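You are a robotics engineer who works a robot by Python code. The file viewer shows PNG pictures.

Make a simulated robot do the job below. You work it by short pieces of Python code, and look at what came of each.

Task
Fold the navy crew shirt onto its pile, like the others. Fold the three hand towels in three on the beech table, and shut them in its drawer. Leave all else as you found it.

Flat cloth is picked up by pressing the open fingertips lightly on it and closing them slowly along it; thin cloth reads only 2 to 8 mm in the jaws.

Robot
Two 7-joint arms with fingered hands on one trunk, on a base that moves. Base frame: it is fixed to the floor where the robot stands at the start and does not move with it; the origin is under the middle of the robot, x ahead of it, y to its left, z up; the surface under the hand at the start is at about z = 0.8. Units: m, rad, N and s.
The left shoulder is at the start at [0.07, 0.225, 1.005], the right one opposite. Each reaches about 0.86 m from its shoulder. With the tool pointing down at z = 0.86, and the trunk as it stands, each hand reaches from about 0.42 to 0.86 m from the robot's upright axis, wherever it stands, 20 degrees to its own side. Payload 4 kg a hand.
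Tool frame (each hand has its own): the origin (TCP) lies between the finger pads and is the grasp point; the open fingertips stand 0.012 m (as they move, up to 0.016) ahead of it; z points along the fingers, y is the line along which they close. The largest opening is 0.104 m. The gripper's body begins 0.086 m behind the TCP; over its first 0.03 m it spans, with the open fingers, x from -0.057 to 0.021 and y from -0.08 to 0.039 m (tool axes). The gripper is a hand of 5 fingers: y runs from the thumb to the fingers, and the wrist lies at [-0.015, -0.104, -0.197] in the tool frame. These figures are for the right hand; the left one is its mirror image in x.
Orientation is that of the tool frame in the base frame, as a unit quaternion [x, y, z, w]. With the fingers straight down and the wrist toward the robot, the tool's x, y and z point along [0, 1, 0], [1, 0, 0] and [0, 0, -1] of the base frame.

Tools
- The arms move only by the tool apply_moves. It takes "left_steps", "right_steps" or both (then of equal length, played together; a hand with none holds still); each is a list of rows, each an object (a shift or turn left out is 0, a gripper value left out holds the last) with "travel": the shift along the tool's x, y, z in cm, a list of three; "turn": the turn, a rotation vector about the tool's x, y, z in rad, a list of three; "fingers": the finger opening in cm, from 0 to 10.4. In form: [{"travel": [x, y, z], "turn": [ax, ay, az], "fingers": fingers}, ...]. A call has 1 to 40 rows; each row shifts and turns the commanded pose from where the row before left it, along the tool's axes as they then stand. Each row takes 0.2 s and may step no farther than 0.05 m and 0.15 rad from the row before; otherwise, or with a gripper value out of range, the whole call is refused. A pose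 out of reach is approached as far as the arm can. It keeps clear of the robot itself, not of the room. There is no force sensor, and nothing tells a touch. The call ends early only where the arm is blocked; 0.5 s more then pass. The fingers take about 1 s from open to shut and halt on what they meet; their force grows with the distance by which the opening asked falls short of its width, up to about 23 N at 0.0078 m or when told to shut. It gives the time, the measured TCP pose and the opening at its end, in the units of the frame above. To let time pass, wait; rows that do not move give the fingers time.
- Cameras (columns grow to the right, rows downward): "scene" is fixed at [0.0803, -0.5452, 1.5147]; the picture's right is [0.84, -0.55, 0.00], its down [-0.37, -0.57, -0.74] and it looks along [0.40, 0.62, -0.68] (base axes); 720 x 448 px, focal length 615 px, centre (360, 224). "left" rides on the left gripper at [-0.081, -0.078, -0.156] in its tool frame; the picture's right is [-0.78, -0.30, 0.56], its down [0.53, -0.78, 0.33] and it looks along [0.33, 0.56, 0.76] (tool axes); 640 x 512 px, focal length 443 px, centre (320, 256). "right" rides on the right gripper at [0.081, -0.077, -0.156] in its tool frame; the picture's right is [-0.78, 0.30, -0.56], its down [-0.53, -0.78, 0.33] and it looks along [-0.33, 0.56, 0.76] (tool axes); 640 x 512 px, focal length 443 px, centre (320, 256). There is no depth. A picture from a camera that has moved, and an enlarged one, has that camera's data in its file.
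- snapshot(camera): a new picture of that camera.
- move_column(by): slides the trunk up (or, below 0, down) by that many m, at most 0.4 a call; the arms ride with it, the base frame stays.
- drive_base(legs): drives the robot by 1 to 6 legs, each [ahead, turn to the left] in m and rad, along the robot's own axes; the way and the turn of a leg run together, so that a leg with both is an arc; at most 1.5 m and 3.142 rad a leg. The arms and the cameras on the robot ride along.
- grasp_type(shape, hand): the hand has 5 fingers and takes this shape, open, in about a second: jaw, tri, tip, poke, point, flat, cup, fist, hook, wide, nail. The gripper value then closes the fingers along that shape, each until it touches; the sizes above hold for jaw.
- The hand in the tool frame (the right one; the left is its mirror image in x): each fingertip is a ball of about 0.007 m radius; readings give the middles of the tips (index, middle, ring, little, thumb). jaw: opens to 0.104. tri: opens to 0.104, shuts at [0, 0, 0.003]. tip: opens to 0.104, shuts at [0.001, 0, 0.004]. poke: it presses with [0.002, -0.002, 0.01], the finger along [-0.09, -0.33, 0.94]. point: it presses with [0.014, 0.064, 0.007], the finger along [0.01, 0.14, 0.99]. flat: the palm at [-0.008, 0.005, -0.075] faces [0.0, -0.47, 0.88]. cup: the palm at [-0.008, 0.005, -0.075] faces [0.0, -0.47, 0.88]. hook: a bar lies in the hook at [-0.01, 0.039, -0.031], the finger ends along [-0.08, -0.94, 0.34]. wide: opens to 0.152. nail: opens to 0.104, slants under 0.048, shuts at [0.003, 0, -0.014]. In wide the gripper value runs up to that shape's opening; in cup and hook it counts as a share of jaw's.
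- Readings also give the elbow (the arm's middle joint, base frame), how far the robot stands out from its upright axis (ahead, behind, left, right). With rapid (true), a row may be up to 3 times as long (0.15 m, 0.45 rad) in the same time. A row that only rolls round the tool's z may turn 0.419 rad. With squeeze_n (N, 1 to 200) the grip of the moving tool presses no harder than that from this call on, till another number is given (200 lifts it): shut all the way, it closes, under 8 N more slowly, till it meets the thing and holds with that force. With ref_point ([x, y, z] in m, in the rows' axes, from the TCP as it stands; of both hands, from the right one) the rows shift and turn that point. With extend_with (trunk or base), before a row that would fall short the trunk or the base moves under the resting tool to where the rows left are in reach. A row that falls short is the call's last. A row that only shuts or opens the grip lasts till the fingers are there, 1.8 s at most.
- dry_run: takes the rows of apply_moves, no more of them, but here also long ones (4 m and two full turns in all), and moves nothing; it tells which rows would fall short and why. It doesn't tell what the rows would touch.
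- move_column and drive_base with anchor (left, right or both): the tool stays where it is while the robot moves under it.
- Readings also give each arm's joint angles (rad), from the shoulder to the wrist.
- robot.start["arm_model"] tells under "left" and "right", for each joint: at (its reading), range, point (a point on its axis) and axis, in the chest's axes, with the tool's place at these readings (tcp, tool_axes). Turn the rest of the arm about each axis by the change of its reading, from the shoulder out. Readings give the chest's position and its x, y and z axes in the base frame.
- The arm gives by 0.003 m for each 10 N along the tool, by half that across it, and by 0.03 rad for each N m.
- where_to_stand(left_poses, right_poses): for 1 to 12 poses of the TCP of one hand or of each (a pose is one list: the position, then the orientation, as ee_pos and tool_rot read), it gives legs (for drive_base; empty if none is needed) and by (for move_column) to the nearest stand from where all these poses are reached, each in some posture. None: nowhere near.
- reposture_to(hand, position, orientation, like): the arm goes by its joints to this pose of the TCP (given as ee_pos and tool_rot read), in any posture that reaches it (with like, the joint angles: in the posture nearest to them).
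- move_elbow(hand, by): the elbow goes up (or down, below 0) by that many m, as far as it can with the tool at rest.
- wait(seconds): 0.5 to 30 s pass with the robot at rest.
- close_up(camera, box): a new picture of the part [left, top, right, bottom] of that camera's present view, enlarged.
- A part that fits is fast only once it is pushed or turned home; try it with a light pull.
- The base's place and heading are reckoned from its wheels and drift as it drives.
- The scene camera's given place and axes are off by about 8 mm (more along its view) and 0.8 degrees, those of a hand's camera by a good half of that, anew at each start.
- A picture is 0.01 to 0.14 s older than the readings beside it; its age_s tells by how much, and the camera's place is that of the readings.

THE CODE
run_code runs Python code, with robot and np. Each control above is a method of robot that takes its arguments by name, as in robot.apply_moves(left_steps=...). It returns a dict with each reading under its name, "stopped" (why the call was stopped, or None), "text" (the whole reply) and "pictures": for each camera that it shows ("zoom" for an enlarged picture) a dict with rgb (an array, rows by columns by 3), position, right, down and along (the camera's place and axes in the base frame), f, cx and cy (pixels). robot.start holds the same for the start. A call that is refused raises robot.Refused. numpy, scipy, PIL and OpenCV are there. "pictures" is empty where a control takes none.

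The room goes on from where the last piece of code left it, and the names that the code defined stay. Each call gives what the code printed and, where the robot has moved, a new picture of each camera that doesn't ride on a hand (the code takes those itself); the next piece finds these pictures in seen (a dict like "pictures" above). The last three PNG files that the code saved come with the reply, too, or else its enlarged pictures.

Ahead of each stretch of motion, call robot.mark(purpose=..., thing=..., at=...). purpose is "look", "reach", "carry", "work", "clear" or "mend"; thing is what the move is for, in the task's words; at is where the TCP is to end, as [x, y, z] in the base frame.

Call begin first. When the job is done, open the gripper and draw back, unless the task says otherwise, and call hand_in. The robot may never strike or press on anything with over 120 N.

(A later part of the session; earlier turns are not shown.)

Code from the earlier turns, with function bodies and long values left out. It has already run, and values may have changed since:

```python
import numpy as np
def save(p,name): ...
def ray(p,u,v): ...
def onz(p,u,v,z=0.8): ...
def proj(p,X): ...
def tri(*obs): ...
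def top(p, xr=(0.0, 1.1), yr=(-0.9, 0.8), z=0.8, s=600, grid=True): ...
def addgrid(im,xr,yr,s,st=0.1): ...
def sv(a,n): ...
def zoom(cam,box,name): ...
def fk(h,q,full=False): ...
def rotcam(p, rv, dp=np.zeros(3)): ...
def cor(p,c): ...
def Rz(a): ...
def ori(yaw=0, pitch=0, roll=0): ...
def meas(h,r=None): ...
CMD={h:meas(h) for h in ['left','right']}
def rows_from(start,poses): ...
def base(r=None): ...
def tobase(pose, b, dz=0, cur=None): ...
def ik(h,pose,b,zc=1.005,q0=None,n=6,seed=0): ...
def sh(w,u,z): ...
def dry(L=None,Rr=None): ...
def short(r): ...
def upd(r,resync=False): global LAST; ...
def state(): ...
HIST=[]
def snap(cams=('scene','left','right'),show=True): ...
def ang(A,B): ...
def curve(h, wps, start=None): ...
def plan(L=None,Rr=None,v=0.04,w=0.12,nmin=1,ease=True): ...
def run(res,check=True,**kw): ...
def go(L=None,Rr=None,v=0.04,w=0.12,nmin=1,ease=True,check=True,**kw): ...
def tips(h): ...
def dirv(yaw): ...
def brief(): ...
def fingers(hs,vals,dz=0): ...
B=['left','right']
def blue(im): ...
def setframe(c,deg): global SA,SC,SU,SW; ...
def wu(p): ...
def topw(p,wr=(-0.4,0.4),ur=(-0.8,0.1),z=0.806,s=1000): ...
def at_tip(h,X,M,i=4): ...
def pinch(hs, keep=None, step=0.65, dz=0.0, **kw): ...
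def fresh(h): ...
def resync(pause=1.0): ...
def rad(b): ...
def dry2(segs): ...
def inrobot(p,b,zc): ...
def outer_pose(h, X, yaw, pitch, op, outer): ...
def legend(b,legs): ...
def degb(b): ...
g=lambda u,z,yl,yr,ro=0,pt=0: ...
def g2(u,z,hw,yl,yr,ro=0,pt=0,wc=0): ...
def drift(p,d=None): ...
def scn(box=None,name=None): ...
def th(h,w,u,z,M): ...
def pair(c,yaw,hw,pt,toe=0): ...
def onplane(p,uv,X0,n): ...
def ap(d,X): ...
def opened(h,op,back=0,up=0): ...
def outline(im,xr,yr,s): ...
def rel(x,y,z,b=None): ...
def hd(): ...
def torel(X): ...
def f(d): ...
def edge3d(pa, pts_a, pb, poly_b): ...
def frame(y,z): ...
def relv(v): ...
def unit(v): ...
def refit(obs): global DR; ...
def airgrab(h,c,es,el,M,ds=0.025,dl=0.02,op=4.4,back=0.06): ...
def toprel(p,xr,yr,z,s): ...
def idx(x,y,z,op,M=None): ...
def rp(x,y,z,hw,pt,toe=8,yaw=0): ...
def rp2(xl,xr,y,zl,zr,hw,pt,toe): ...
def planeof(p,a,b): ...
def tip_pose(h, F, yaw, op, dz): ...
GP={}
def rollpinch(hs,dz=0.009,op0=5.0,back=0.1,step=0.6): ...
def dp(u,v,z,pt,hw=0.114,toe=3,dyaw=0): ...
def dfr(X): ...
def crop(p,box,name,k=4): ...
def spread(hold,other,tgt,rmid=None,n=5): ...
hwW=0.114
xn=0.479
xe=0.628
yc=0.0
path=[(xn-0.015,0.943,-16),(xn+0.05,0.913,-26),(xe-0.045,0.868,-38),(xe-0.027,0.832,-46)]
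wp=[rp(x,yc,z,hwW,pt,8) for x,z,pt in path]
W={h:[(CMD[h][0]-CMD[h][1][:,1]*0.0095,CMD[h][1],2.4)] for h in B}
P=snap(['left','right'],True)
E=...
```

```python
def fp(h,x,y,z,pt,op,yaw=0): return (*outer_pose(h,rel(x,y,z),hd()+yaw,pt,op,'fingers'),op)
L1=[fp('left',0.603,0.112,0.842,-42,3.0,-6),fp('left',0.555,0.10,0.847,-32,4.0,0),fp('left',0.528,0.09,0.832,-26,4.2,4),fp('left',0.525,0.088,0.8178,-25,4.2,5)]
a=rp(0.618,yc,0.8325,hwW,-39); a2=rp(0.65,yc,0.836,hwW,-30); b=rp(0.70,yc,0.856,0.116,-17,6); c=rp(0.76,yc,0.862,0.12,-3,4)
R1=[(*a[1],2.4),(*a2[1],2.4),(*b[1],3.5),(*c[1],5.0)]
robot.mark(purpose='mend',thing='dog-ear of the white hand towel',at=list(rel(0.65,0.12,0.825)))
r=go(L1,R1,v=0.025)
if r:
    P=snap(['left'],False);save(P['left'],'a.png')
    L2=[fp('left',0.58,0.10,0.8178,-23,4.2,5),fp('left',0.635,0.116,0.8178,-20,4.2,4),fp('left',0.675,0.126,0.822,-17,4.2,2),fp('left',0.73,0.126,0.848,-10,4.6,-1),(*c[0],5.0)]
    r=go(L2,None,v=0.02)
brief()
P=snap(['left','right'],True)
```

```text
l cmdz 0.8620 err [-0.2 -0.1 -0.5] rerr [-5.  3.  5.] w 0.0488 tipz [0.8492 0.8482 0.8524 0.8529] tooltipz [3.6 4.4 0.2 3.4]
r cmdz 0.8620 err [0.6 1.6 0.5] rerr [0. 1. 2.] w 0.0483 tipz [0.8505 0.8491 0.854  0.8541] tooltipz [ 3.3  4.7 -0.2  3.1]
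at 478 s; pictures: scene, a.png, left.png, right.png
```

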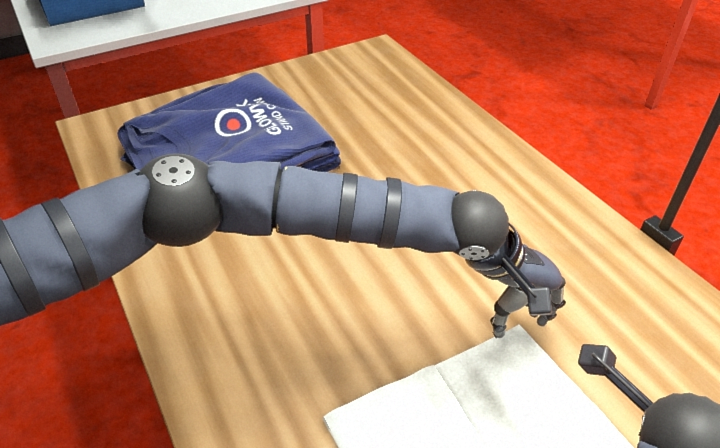

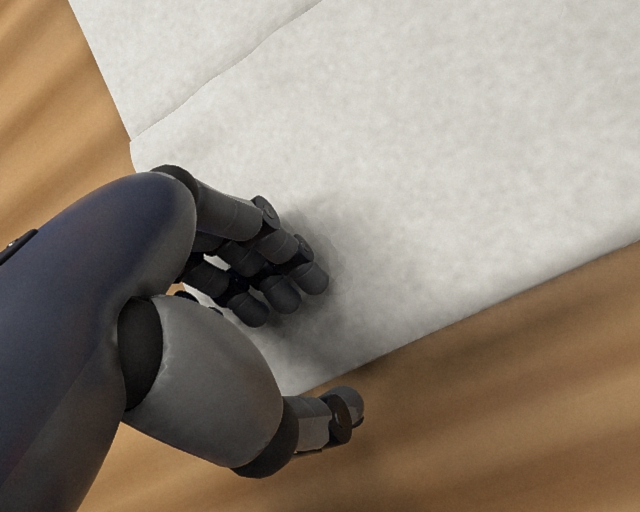

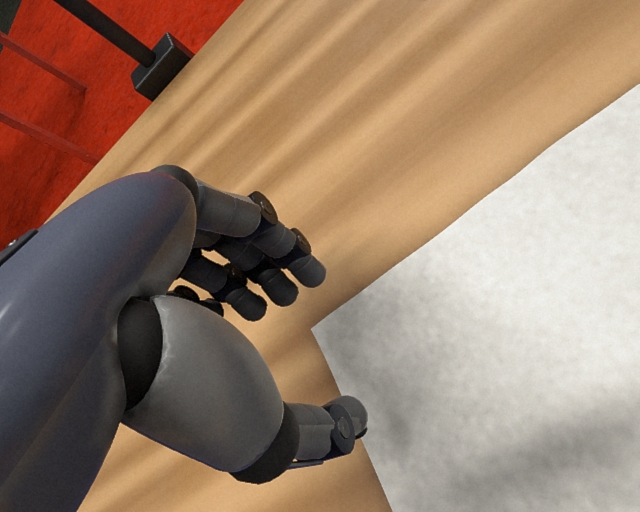

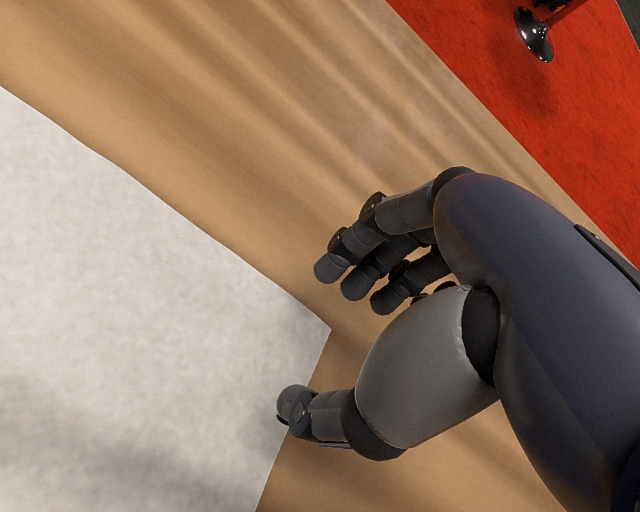

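```python
for h,pts in (('left',[(311,329),(400,262),(520,172),(638,85),(340,390),(391,510)]),('right',[(331,329),(250,268),(170,206),(2,87),(312,380),(256,510)])):
    for uv in pts: print(h,uv,np.round(torel(onz(P[h],*uv,0.804)),4))
Pa=HIST[-2]['left']
for uv in [(130,141),(320,1),(285,395),(638,241)]: print(uv,np.round(torel(onz(Pa,*uv,0.808)),4))
```

```text
left (311, 329) [0.795 0.151 0.804]
left (400, 262) [0.796 0.085 0.804]
left (520, 172) [0.798 0.009 0.804]
left (638, 85) [ 0.798 -0.052  0.804]
left (340, 390) [0.754 0.149 0.804]
left (391, 510) [0.693 0.15  0.804]
right (331, 329) [ 0.798 -0.151  0.804]
right (250, 268) [ 0.799 -0.09   0.804]
right (170, 206) [ 0.801 -0.037  0.804]
right (2, 87) [0.799 0.053 0.804]
right (312, 380) [ 0.765 -0.153  0.804]
right (256, 510) [ 0.697 -0.153  0.804]
(130, 141) [0.651 0.151 0.808]
(320, 1) [0.643 0.019 0.808]
(285, 395) [0.482 0.127 0.808]
(638, 241) [ 0.481 -0.041  0.808]
at 478 s; pictures: none, as the robot has not moved
```

```python
yc=0.0;W={}
for h,s,xf in (('left',1,0.7955),('right',-1,0.7985)):
    p,M=outer_pose(h,rel(xf+0.010,yc+s*0.119,0.8058),hd()-s*2,-0.3,5.0,'fingers')
    W[h]=[(p+[0,0,0.012],M,5.0),(p,M,5.0)]
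robot.mark(purpose='reach',thing='far corners of the white hand towel',at=list(W['left'][-1][0]))
r=go(W['left'],W['right'],v=0.02)
brief()
if r:
    robot.mark(purpose='work',thing='pinch far corners of the white hand towel',at=list(CMD['left'][0]))
    r=pinch(B,keep={'left':-0.8,'right':-0.8})
    brief()
zoom('left',[220,220,440,440],'zl.png');zoom('right',[200,220,420,440],'zr.png')
```

```text
l cmdz 0.8102 err [-1.  -0.7  4. ] rerr [-2. -1.  0.] w 0.0490 tipz [0.8035 0.8026 0.8068 0.8048] tooltipz [3.6 4.4 0.2 2.5]
r cmdz 0.8102 err [-0.1  2.6  4. ] rerr [ 1. -1.  3.] w 0.0486 tipz [0.8038 0.8023 0.8072 0.8053] tooltipz [ 3.3  4.7 -0.2  2. ]
l cmdz 0.8102 err [-0.3 -0.5  3. ] rerr [-3. -5.  0.] w 0.0102 tipz [0.8024 0.8035 0.805  0.8073] tooltipz [ 3.8  2.7  1.1 -1.1]
r cmdz 0.8102 err [0.5 2.8 3.4] rerr [ 4. -4.  3.] w 0.0097 tipz [0.8027 0.8035 0.8053 0.8072] tooltipz [ 3.9  3.   1.2 -0.6]
at 481 s; pictures: scene, zl.png, zr.png
```

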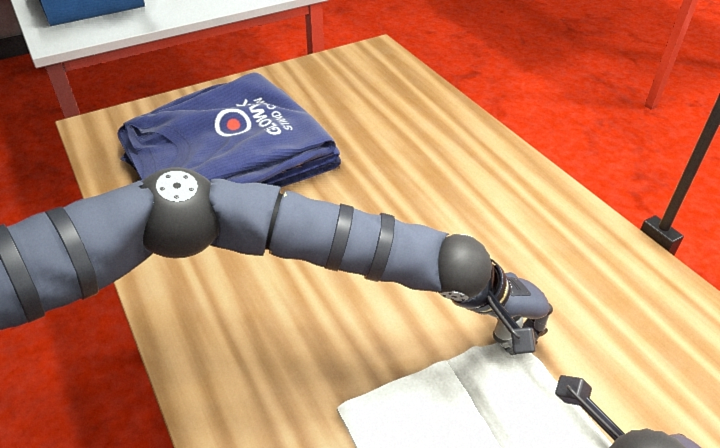

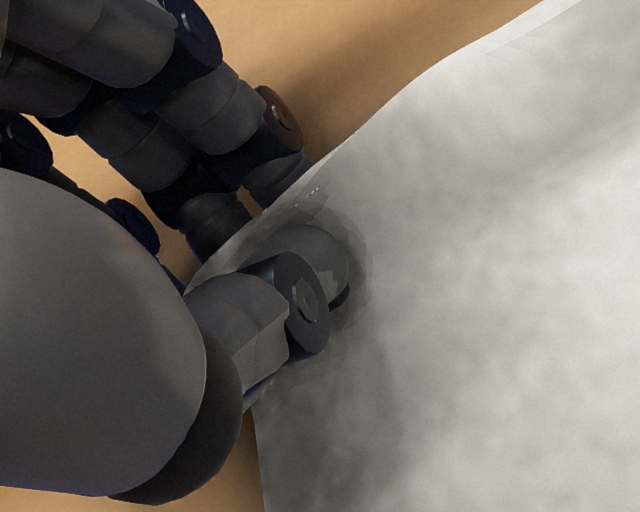

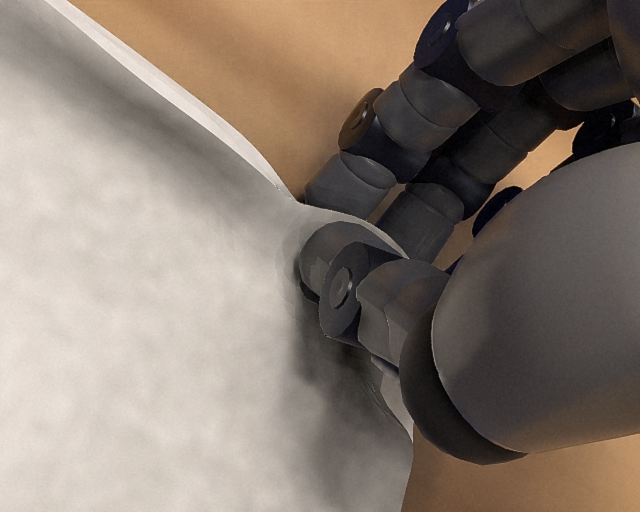

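```python
print([torel(CMD[h][0]) for h in B])
wp=[rp(0.756,yc,0.83,0.118,0,2),rp(0.745,yc,0.865,0.118,3,3)]
robot.mark(purpose='work',thing='fold the far third of the white hand towel',at=list(rel(0.54,yc,0.84)))
r=go([w[0] for w in wp],[w[1] for w in wp],v=0.012)
brief()
P=snap(['left','right'],True)
```

```text
[array([0.756, 0.118, 0.81 ]), array([ 0.759, -0.118,  0.81 ])]
l cmdz 0.8650 err [-0.3  0.4  0. ] rerr [5. 3. 2.] w 0.0089 tipz [0.8549 0.8556 0.8568 0.8596] tooltipz [ 3.8  3.   1.5 -1.7]
r cmdz 0.8650 err [0.6 1.7 0.7] rerr [ 0.  1. -3.] w 0.0056 tipz [0.8536 0.8553 0.8577 0.8586] tooltipz [5.7 3.9 1.2 0. ]
at 483 s; pictures: scene, left.png, right.png
```

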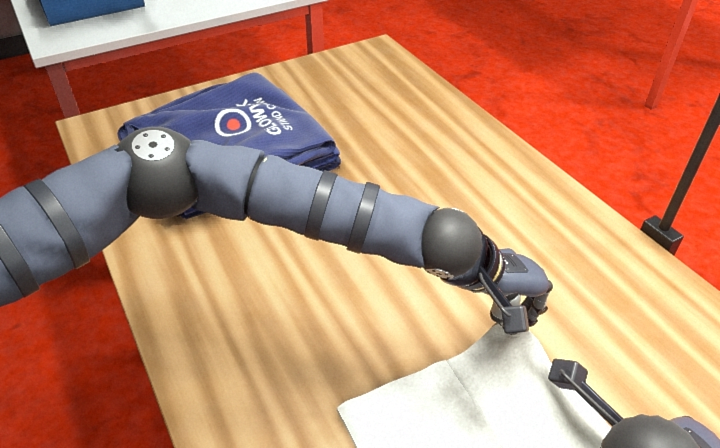

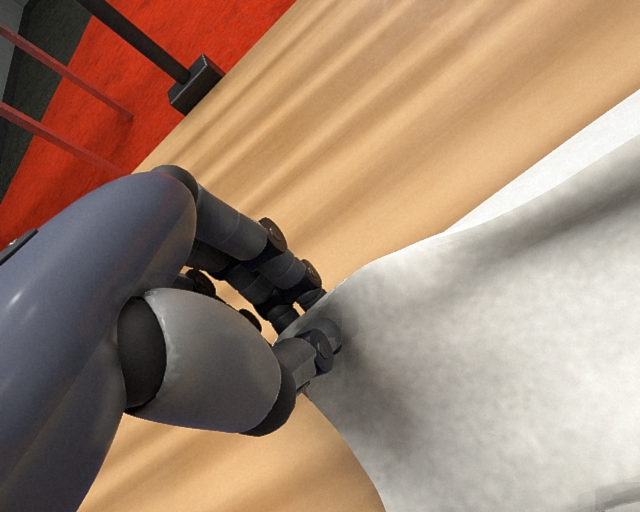

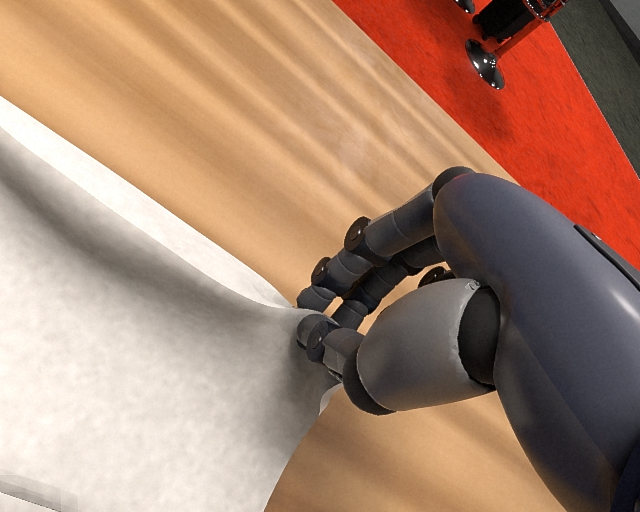

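```python
S0=drift(seen['scene'])
for uv in [(337,406),(449,362),(357,446)]: print(uv,np.round(torel(onz(S0,*uv,0.808)),4))
print(torel(onz(P['right'],30,490,0.808)),torel(onz(P['left'],620,500,0.808)))
wp=[rp(0.71,yc,0.892,0.118,10,4),rp(0.665,yc,0.903,0.118,20,5),rp(0.62,yc,0.887,0.118,33,5),rp(0.59,yc,0.862,0.118,43,5)]
r=go([w[0] for w in wp],[w[1] for w in wp],v=0.02)
brief()
P=snap(['left','right'],True)
```

```text
(337, 406) [0.52  0.17  0.808]
(449, 362) [0.685 0.155 0.808]
(357, 446) [0.516 0.11  0.808]
[ 0.661 -0.056  0.808] [0.655 0.058 0.808]
l cmdz 0.8620 err [-0.8 -0.5  0.3] rerr [-1.  4. -1.] w 0.0073 tipz [0.8616 0.8593 0.857  0.8564] tooltipz [ 5.2  4.   1.5 -1.8]
r cmdz 0.8620 err [0.5 1.1 0.2] rerr [2. 2. 4.] w 0.0012 tipz [0.8588 0.8591 0.8562 0.8549] tooltipz [ 4.9  4.8  1.2 -0.3]
at 486 s; pictures: scene, left.png, right.png
```

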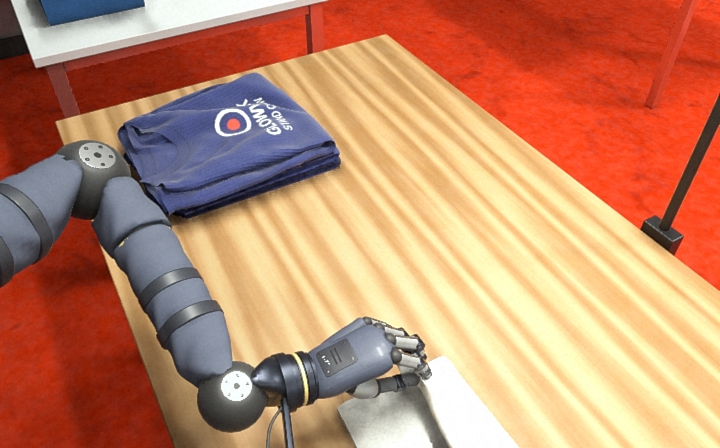

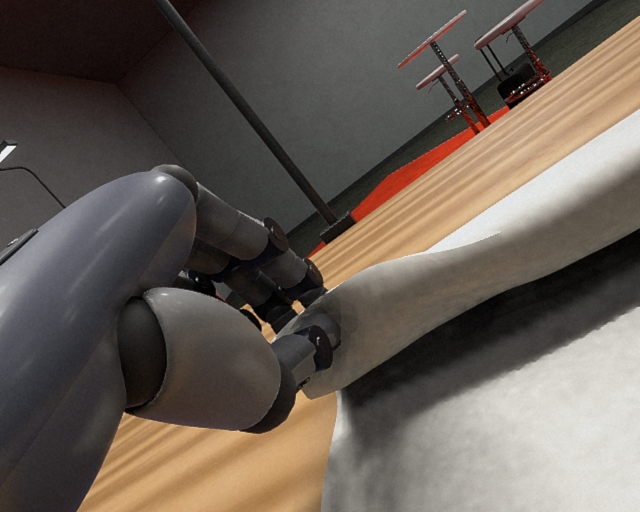

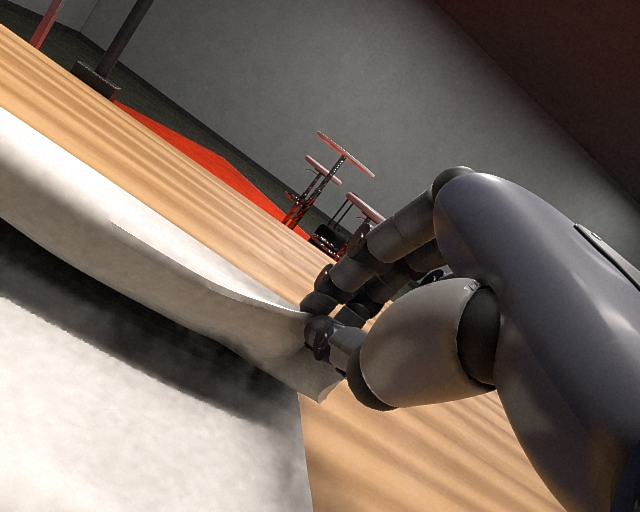

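```python
S=scn([330,320,540,448],'zs.png')
S0=drift(seen['scene'])
for uv in [(443,356),(512,446),(338,407),(357,446)]: print(uv,np.round(torel(onz(S0,*uv,0.81)),4))
```

```text
(443, 356) [0.682 0.166 0.81 ]
(512, 446) [0.681 0.017 0.81 ]
(338, 407) [0.52  0.167 0.81 ]
(357, 446) [0.516 0.109 0.81 ]
at 486 s; pictures: zs.png
```

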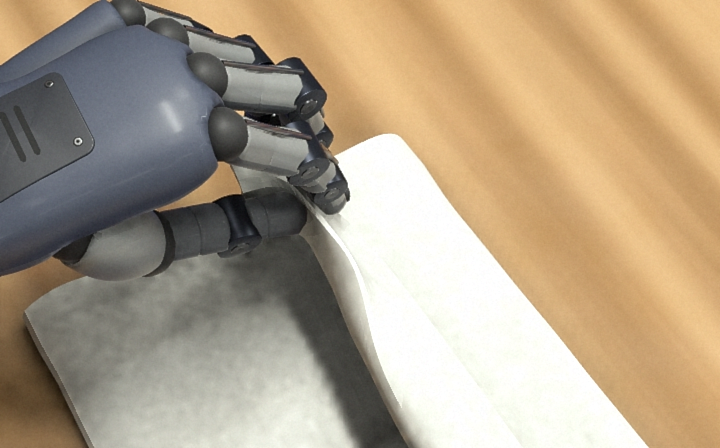

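```python
w=rp(0.577,yc,0.838,0.118,48,5)
r=go([w[0]],[w[1]],v=0.015)
if r:
    robot.mark(purpose='clear',thing='white hand towel',at=list(rel(0.58,yc,0.845)))
    W={h:[(CMD[h][0]+CMD[h][1][:,1]*0.008,CMD[h][1],2.4)] for h in B}
    r=go(W['left'],W['right'],nmin=2,ease=False)
brief()
P=snap(['left','right'],False);S=scn([330,320,540,448],'zs.png');save(P['left'],'left.png');save(P['right'],'right.png')
```

```text
l cmdz 0.8439 err [-1.  -0.5  0.6] rerr [-2.  7.  0.] w 0.0223 tipz [0.8481 0.8496 0.8508 0.8192] tooltipz [4.8 3.8 0.  2.8]
r cmdz 0.8439 err [ 0.5  2.2 -0.5] rerr [4. 0. 5.] w 0.0216 tipz [0.8492 0.8483 0.8496 0.8183] tooltipz [3.6 3.4 1.6 3. ]
at 488 s; pictures: scene, zs.png, left.png, right.png
```

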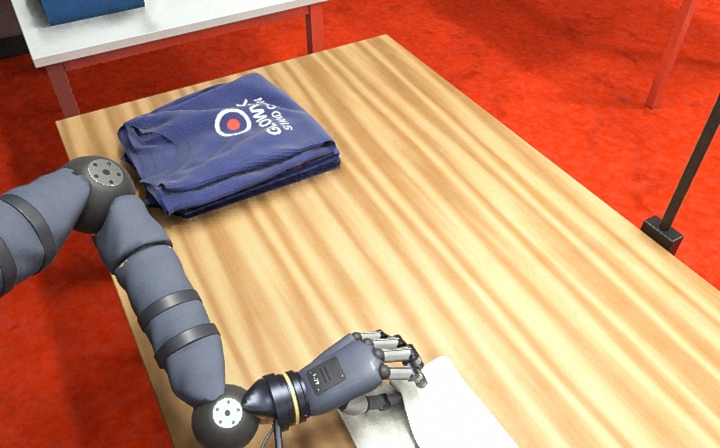

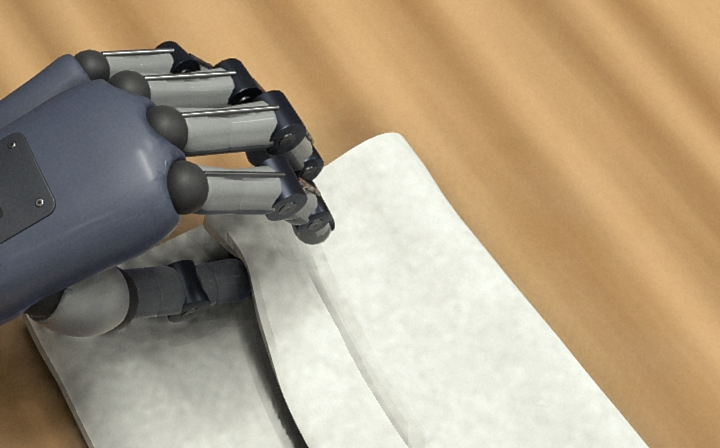

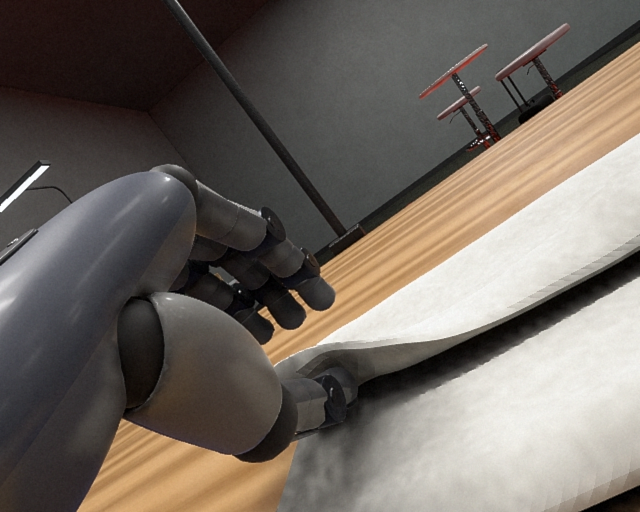

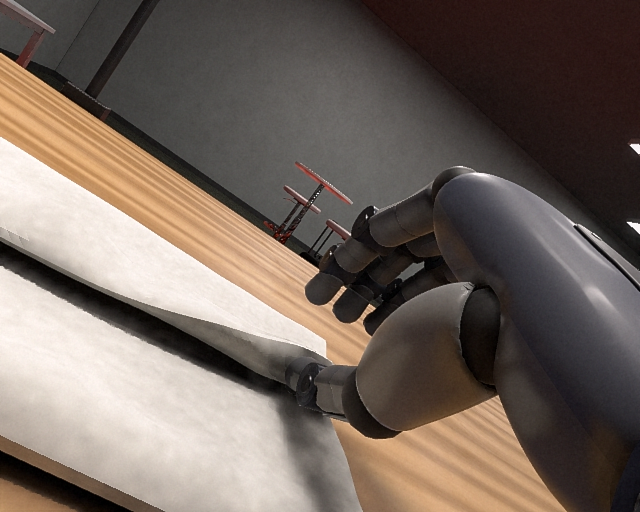

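```python
print(S['rgb'].shape)
for uv in [(312,255),(360,360),(408,446),(250,280),(300,440),(392,133),(640,440),(27,315),(88,446)]: print(uv,np.round(torel(onz(S,*uv,0.822)),4))
print([np.round(torel(t),3) for t in tips('left')])
print(np.round(proj(S,tips('left')[0])))
for h,pts in (('left',[(420,343),(520,312),(638,245)]),('right',[(2,238),(130,300),(250,335)])):
    for uv in pts: print(h,uv,np.round(torel(onz(P[h],*uv,0.82)),4))
```

```text
(448, 720, 3)
(312, 255) [0.545 0.109 0.822]
(360, 360) [0.537 0.065 0.822]
(408, 446) [0.533 0.03  0.822]
(250, 280) [0.52  0.111 0.822]
(300, 440) [0.502 0.05  0.822]
(392, 133) [0.602 0.139 0.822]
(640, 440) [ 0.604 -0.007  0.822]
(27, 315) [0.442 0.139 0.822]
(88, 446) [0.437 0.084 0.822]
[array([0.597, 0.11 , 0.855]), array([0.598, 0.126, 0.857]), array([0.596, 0.143, 0.858]), array([0.59 , 0.16 , 0.868]), array([0.569, 0.118, 0.826])]
[434. 143.]
left (420, 343) [0.581 0.084 0.82 ]
left (520, 312) [0.56  0.045 0.82 ]
left (638, 245) [0.559 0.003 0.82 ]
right (2, 238) [0.566 0.    0.82 ]
right (130, 300) [ 0.575 -0.044  0.82 ]
right (250, 335) [ 0.61  -0.097  0.82 ]
at 488 s; pictures: none, as the robot has not moved
```

```python
def fp2(x,y,z,pt,op,toe=4): return (fp('left',x,yc+y,z,pt,op,-toe),fp('right',x,yc-y,z,pt,op,toe))
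wp=[fp2(0.60,0.116,0.858,30,4.6),fp2(0.615,0.112,0.848,12,6.6),fp2(0.625,0.108,0.832,0,7.0),fp2(0.622,0.108,0.8228,-5,7.0)]
for w in wp: p,M,op=w[0];print(torel(p+M@[0,-op/200-0.007,0.003]))
wp2=[fp2(0.585,0.108,0.8228,-5,7.0),fp2(0.545,0.108,0.8235,-6,7.0),fp2(0.525,0.11,0.832,-6,6.6),fp2(0.51,0.12,0.87,-2,5.6),fp2(0.51,0.125,0.92,4,5.0)]
robot.mark(purpose='mend',thing='turned-back hem of the white hand towel',at=list(rel(0.5,0,0.825)))
r=go([w[0] for w in wp],[w[1] for w in wp],v=0.02)
if r:
    P=snap(['left','right'],False);save(P['left'],'a.png')
    r=go([w[0] for w in wp2],[w[1] for w in wp2],v=0.015)
brief()
P=snap(['left','right'],True)
```

```text
[0.547 0.117 0.829]
[0.537 0.115 0.833]
[0.541 0.111 0.833]
[0.538 0.111 0.831]
l cmdz 0.9220 err [-0.6 -0.   0.5] rerr [-3.  8.  1.] w 0.0513 tipz [0.9136 0.9135 0.9175 0.9107] tooltipz [ 3.9  4.  -0.1  2.8]
r cmdz 0.9220 err [ 0.3  2.3 -0.1] rerr [2. 8. 3.] w 0.0508 tipz [0.9133 0.9128 0.917  0.9107] tooltipz [ 3.6  4.1 -0.1  2.1]
at 495 s; pictures: scene, a.png, left.png, right.png
```

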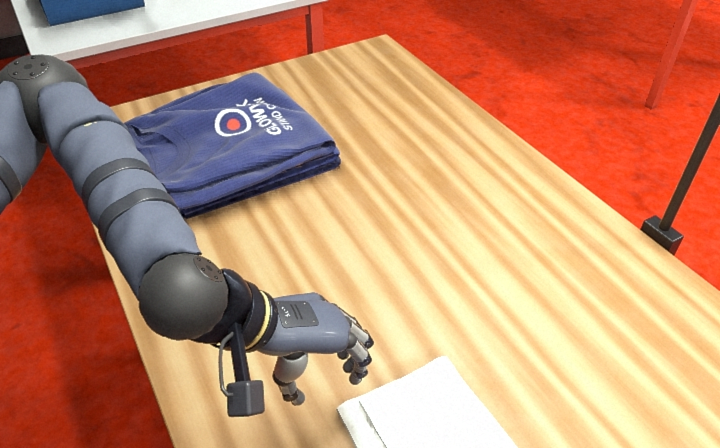

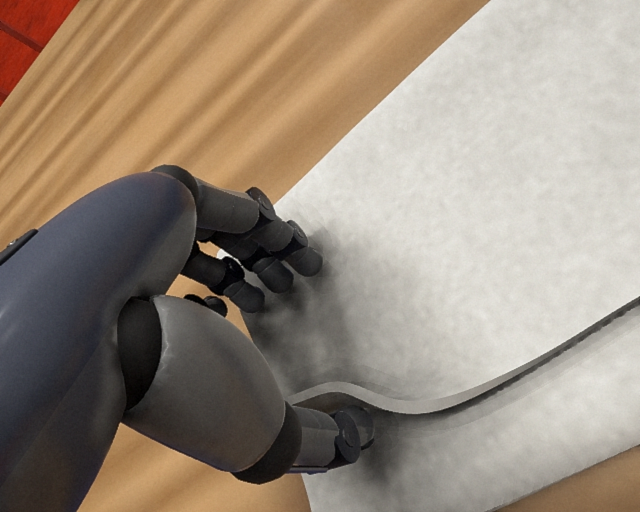

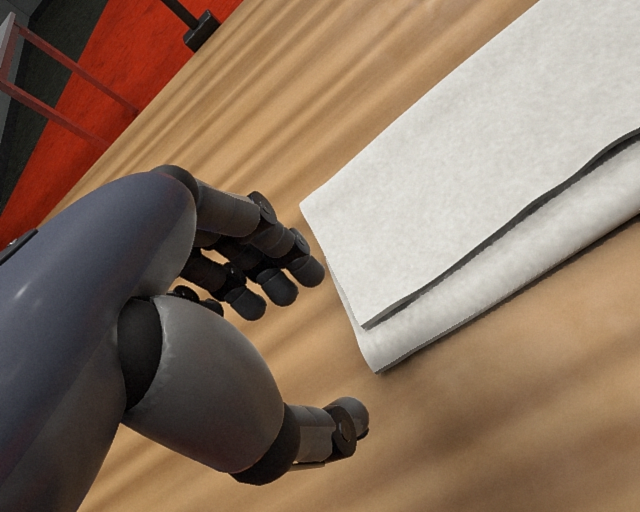

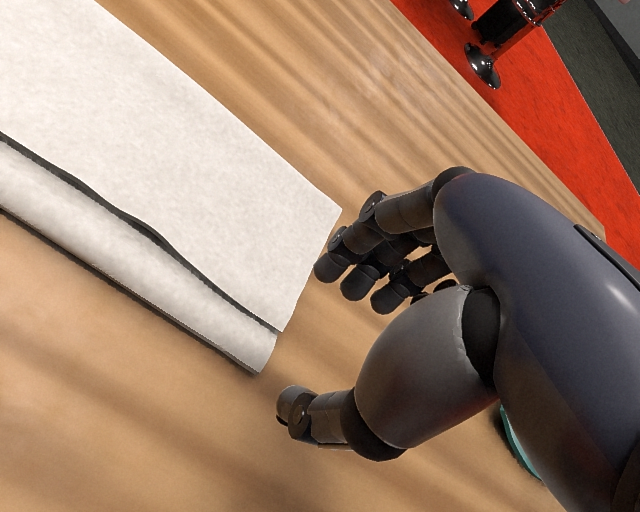

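```python
for h,pts in (('left',[(299,205,0.815),(362,324,0.818),(377,373,0.804),(638,130,0.818),(638,211,0.804),(538,1,0.815),(470,250,0.818)]),('right',[(341,208,0.815),(282,331,0.818),(259,374,0.804),(2,134,0.818),(2,212,0.804),(94,1,0.815),(190,264,0.818)])):
    for u,v,z in pts: print(h,(u,v),np.round(torel(onz(P[h],u,v,z)),4))
S=scn([320,345,480,445],'zs.png')
```

```text
left (299, 205) [0.669 0.152 0.815]
left (362, 324) [0.532 0.143 0.818]
left (377, 373) [0.502 0.153 0.804]
left (638, 130) [ 0.534 -0.055  0.818]
left (638, 211) [ 0.5   -0.027  0.804]
left (538, 1) [ 0.673 -0.088  0.815]
left (470, 250) [0.531 0.057 0.818]
right (341, 208) [ 0.667 -0.15   0.815]
right (282, 331) [ 0.53  -0.146  0.818]
right (259, 374) [ 0.502 -0.149  0.804]
right (2, 134) [0.533 0.055 0.818]
right (2, 212) [0.5   0.029 0.804]
right (94, 1) [0.668 0.093 0.815]
right (190, 264) [ 0.532 -0.07   0.818]
at 495 s; pictures: zs.png
```

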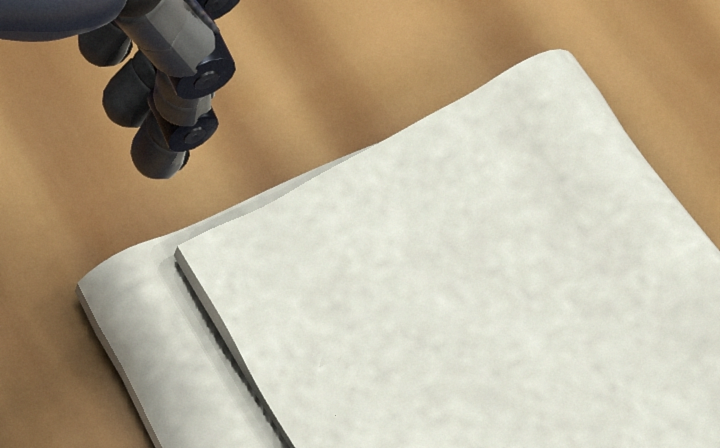

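```python
yc=0.001;W={}
for h,s,xe in (('left',1,0.501),('right',-1,0.501)):
    F=rel(xe+0.063,yc+s*0.112,0.8135);yaw=hd()-s*3
    GP[h]=(F,yaw)
    p,M=tip_pose(h,F,yaw,6.0,0.0085)
    W[h]=[(p+[0,0,0.03],M,6.0),(p,M,6.0)]
    print(torel(p),torel(p+M@[0,-0.037,0.0028]))
robot.mark(purpose='reach',thing='folded white hand towel',at=list(W['left'][-1][0]))
r=go(W['left'],W['right'],v=0.03)
brief()
P=snap(['left','right'],True)
```

```text
[0.527 0.112 0.813] [0.49  0.114 0.805]
[ 0.527 -0.11   0.813] [ 0.49  -0.112  0.805]
l cmdz 0.8127 err [-1.  -1.   4.7] rerr [-4.  1.  2.] w 0.0587 tipz [0.8117 0.8117 0.8151 0.8023] tooltipz [3.6 3.6 0.2 3. ]
r cmdz 0.8127 err [0.1 2.4 4.5] rerr [ 1. -5.  2.] w 0.0589 tipz [0.8112 0.8115 0.8159 0.8022] tooltipz [ 4.1  4.  -0.4  2.8]
at 497 s; pictures: scene, left.png, right.png
```

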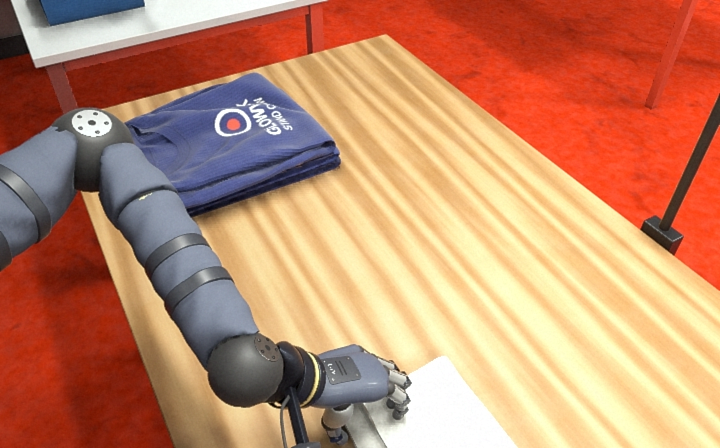

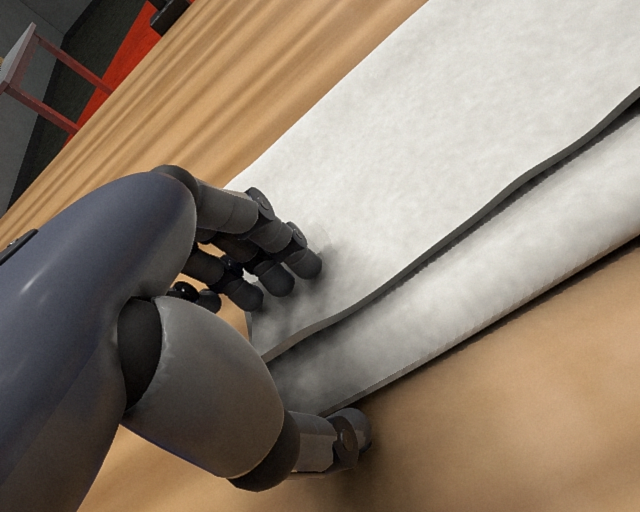

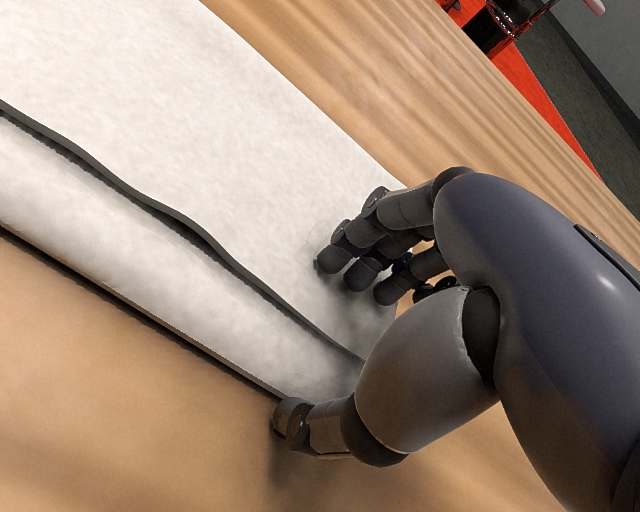

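```python
for h in B: GP[h]=(GP[h][0]+[0,0,0.001],GP[h][1])
robot.mark(purpose='work',thing='pinch the folded white hand towel',at=list(CMD['left'][0]))
r=rollpinch(B,dz=0.0098,op0=6.0,back=0.05)
brief()
zoom('left',[200,180,460,420],'zl.png');zoom('right',[180,180,440,420],'zr.png');S=scn([320,335,480,445],'zs.png')
```

```text
l cmdz 0.8128 err [-2.2 -1.5  3.4] rerr [-0. -3. -2.] w 0.0150 tipz [0.8129 0.8127 0.8144 0.809 ] tooltipz [ 3.7  4.2  0.  -1. ]
r cmdz 0.8128 err [-1.1  2.4  2.1] rerr [-2. -4.  1.] w 0.0139 tipz [0.8109 0.8107 0.8121 0.8058] tooltipz [4.3 4.5 1.  0.2]
at 500 s; pictures: scene, zl.png, zr.png, zs.png
```

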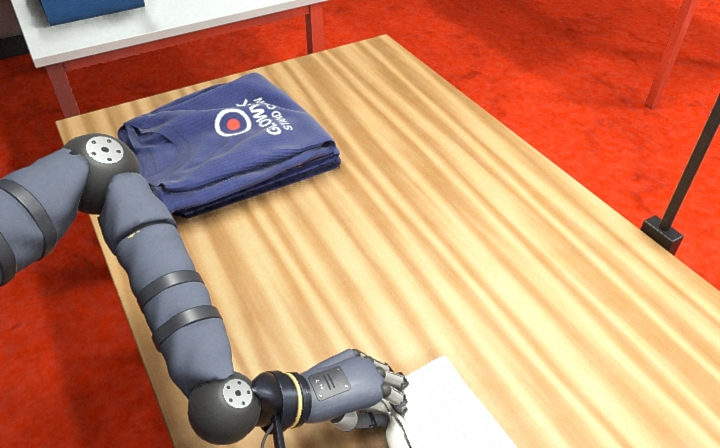

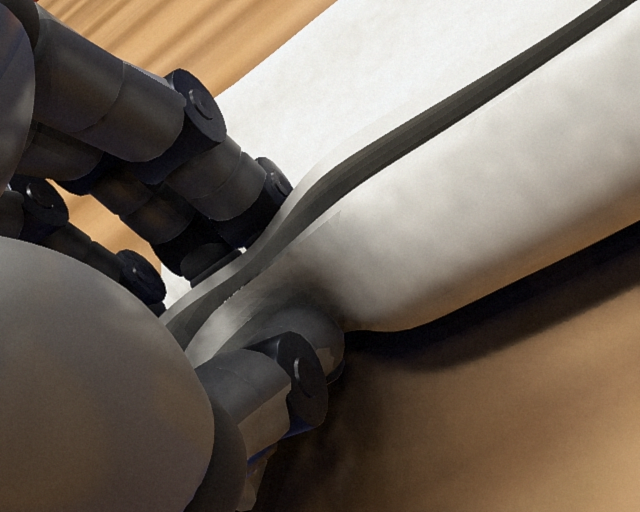

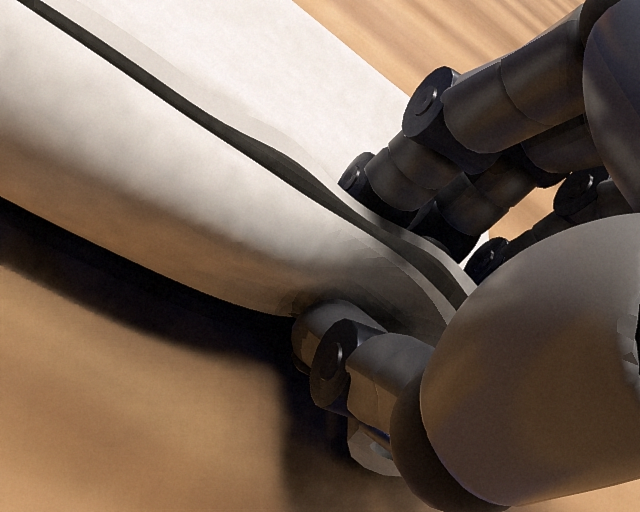

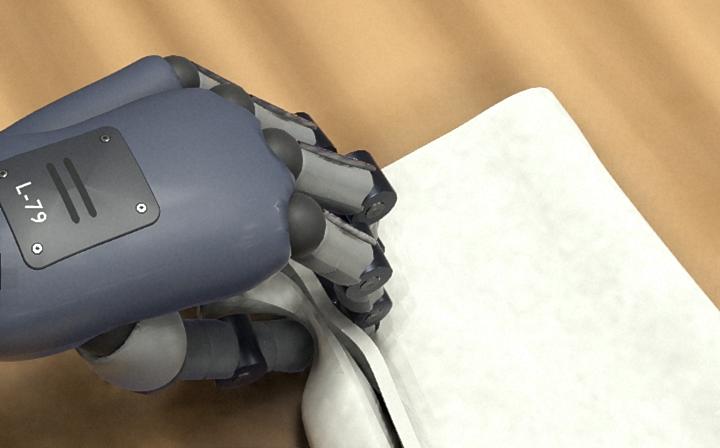

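```python
print([torel(CMD[h][0]) for h in B])
hwC=0.1115
wp=[rp(0.552,yc,0.835,hwC,24,3),rp(0.568,yc,0.875,hwC,17,3),rp(0.595,yc,0.92,hwC,10,3)]
robot.mark(purpose='carry',thing='folded white hand towel',at=list(rel(0.565,yc,0.99)))
r=go([w[0] for w in wp],[w[1] for w in wp],v=0.02)
brief()
P=snap(['left','right'],True)
```

```text
[array([0.548, 0.111, 0.813]), array([ 0.548, -0.109,  0.813])]
l cmdz 0.9200 err [-0.3 -0.2  0.7] rerr [2. 1. 0.] w 0.0117 tipz [0.9123 0.9126 0.9152 0.9134] tooltipz [ 4.3  3.9  0.1 -0.4]
r cmdz 0.9200 err [0.3 2.6 0.2] rerr [-4. -2.  3.] w 0.0103 tipz [0.9117 0.9118 0.9143 0.9106] tooltipz [4.  4.  0.6 1.6]
at 502 s; pictures: scene, left.png, right.png
```

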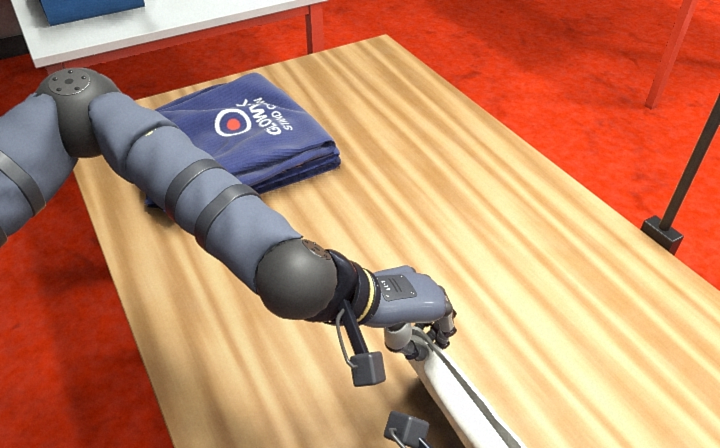

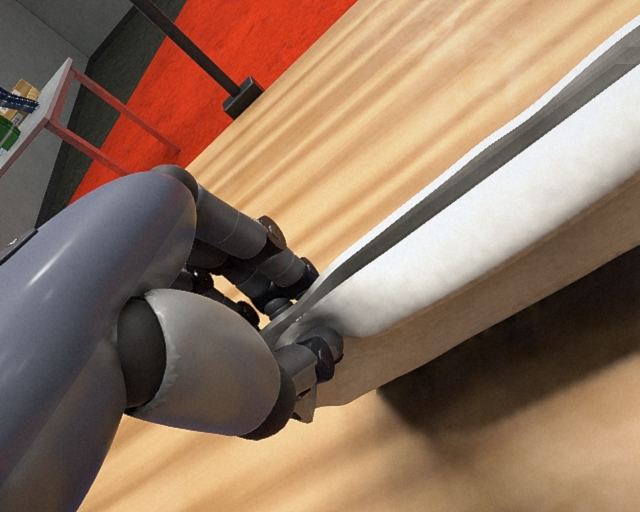

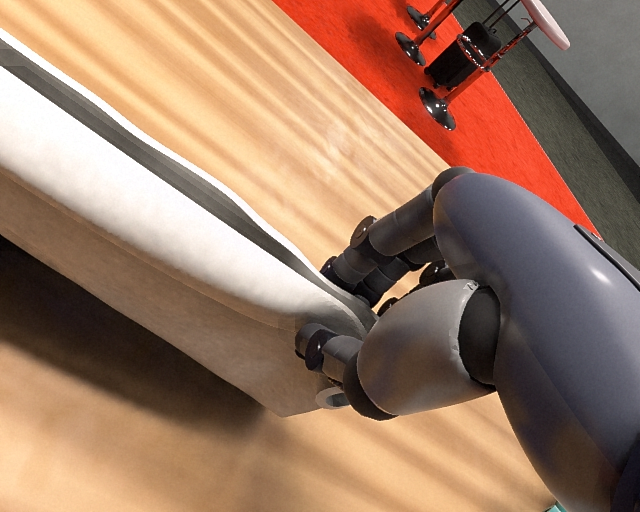

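```python
wp=[rp(0.592,0,0.95,hwC,6,3),rp(0.565,0.0,0.97,hwC,3,3)]
robot.mark(purpose='carry',thing='folded white hand towel to the drawer',at=[0.0,-0.66,0.97])
r=go([w[0] for w in wp],[w[1] for w in wp],v=0.025)
if r:
    r=upd(robot.drive_base(legs=[[-0.25,0],[0,-0.645]]));print(r['stopped'])
    resync(0.5)
state()
P=snap(['left','right'],True)
```

```text
None
left pos [ 0.0789 -0.5622  0.9705] err [0. 0. 0.] rerr [-0. -0. -0.] w 0.0089 q [ 1.87  0.67 -1.76  1.93  1.12 -1.25  1.31] elb [0.09, -0.175, 1.184]
right pos [-0.0598 -0.7318  0.9707] err [0. 0. 0.] rerr [-0. -0.  0.] w 0.0076 q [ 1.43  0.66 -1.23  1.94  0.91 -1.57  1.13] elb [-0.421, -0.824, 1.076]
base [-0.4239, -0.2909, -0.681] chest [-0.4265, -0.2896, 1.1073] t 507.9
at 508 s; pictures: scene, left.png, right.png
```

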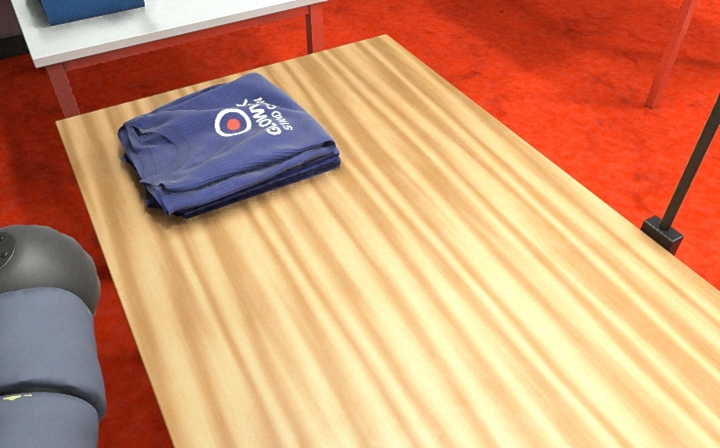

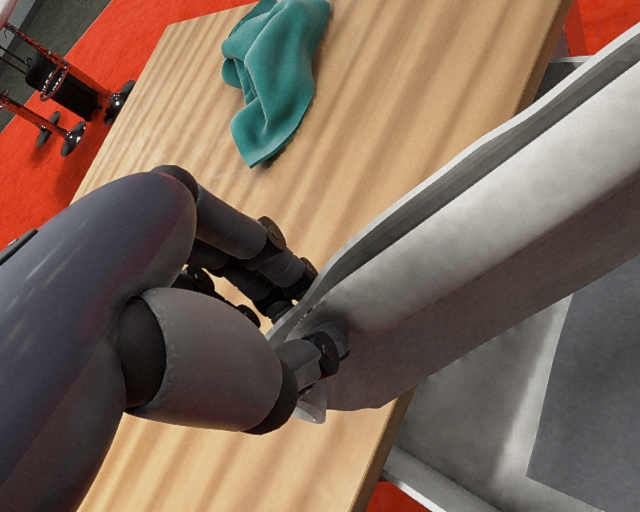

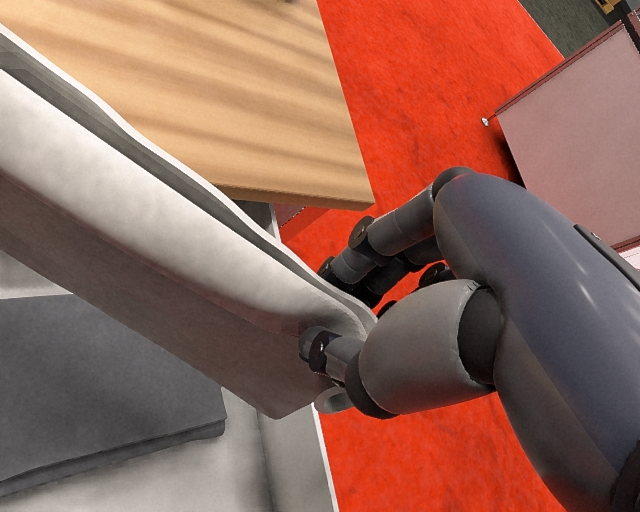

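```python
P8=P
E=np.array([onz(P[h],*uv,0.8) for h,uv in [('left',(350,510)),('left',(396,400)),('left',(515,112)),('left',(562,2)),('right',(215,185)),('right',(374,203))]])
print(np.round(E,4));k=np.polyfit(E[:,1],E[:,0],1);DY=-np.degrees(np.arctan(k[0]));print(DY)
corner=E[-1];D0=corner+dirv(DY+90)*0.3135;D0[0]=np.polyval(k,D0[1]);D0[2]=0;print(D0)
print([dfr(onz(P[h],*uv,0.755)) for h,uv in (('left',(384,474)),('left',(440,510)),('right',(316,420)),('right',(334,510)))])
print([dfr(onz(P[h],*uv,z)) for h,uv,z in (('left',(526,477),0.668),('left',(572,297),0.668),('left',(610,510),0.668),('right',(224,434),0.66),('right',(2,497),0.66),('right',(2,299),0.668))])
print(np.round(onz(P['left'],249,165,0.804),3))
```

```text
[[ 0.1246 -0.454   0.8   ]
 [ 0.1216 -0.5401  0.8   ]
 [ 0.1137 -0.7966  0.8   ]
 [ 0.109  -0.9087  0.8   ]
 [ 0.1141 -0.792   0.8   ]
 [ 0.1066 -0.9913  0.8   ]]
-1.9182297196610776
[ 0.11725015 -0.67796348  0.        ]
[array([0.0067, 0.1999, 0.755 ]), array([-0.0449,  0.1982,  0.755 ]), array([-0.2168, -0.199 ,  0.755 ]), array([-0.2937, -0.1975,  0.755 ])]
[array([-0.0737,  0.1552,  0.668 ]), array([-0.0585, -0.0107,  0.668 ]), array([-0.1346,  0.1463,  0.668 ]), array([-0.2104, -0.1481,  0.66  ]), array([-0.2138,  0.0388,  0.66  ]), array([-0.0559,  0.0375,  0.668 ])]
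[ 0.423 -0.722  0.804]
at 508 s; pictures: none, as the robot has not moved
```

```python
kw=dict(hw=hwC)
wp=[dp(-0.095,0.02,0.965,3,dyaw=-25,**kw),dp(-0.08,0.008,0.945,2,dyaw=-11,**kw),dp(-0.068,0,0.90,0,**kw),dp(-0.066,0,0.815,0,**kw)]
robot.mark(purpose='carry',thing='folded white hand towel into the drawer',at=list(D0+dirv(DY)*-0.176+[0,0,0.692]))
r=go([w[0] for w in wp],[w[1] for w in wp],v=0.03)
brief()
P=snap(['left','right'],True)
```

```text
l cmdz 0.8150 err [ 0.1  0.1 -0.5] rerr [3. 6. 5.] w 0.0073 tipz [0.8028 0.8036 0.807  0.8068] tooltipz [4.6 3.9 0.5 0.7]
r cmdz 0.8150 err [-0.4 -0.3 -1.7] rerr [ 0.  0. -2.] w 0.0076 tipz [0.8023 0.8025 0.8065 0.8055] tooltipz [ 4.   3.8 -0.2  0.8]
at 511 s; pictures: scene, left.png, right.png
```

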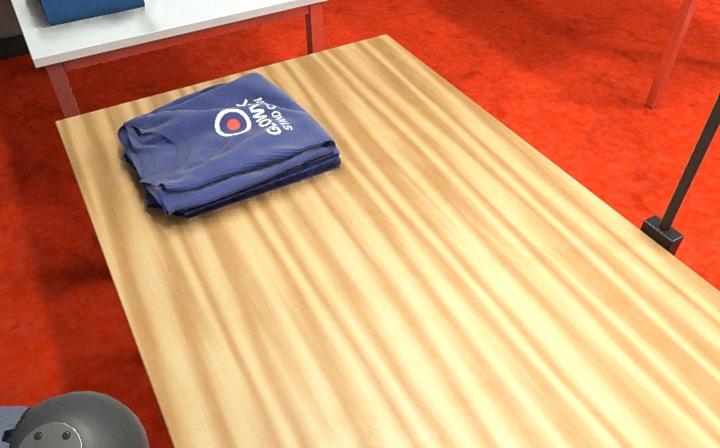

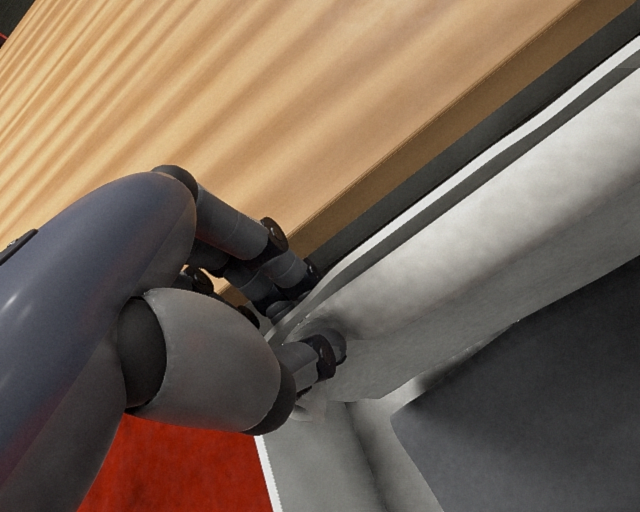

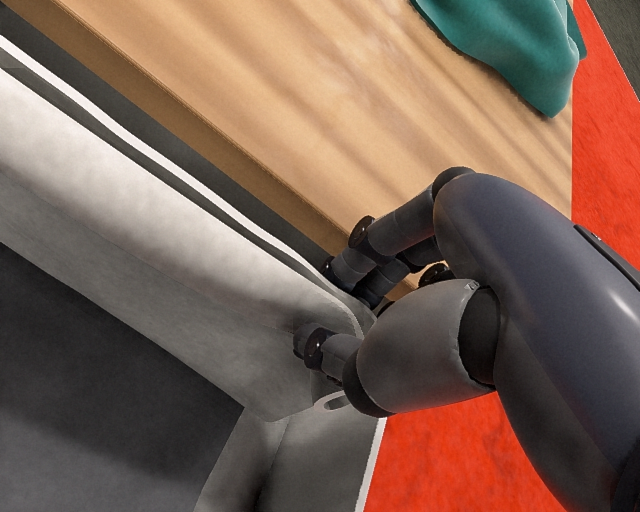

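```python
wp2=[dp(-0.079,0,0.792,1,**kw),dp(-0.11,0,0.768,3,**kw),dp(-0.146,0,0.737,6,**kw),dp(-0.168,0,0.71,9,**kw),dp(-0.177,0,0.692,12,**kw)]
r=go([w[0] for w in wp2],[w[1] for w in wp2],v=0.02)
brief()
P=snap(['left','right'],True)
```

```text
l cmdz 0.6920 err [-0.7 -0.2  0.4] rerr [ 1.  2. -4.] w 0.0070 tipz [0.684  0.6842 0.6862 0.6831] tooltipz [4.7 4.3 0.5 1.5]
r cmdz 0.6920 err [-0.8 -0.5 -0.1] rerr [-3.  1. -1.] w 0.0075 tipz [0.6839 0.6839 0.6865 0.6828] tooltipz [ 4.   3.8 -0.2  1. ]
at 514 s; pictures: scene, left.png, right.png
```

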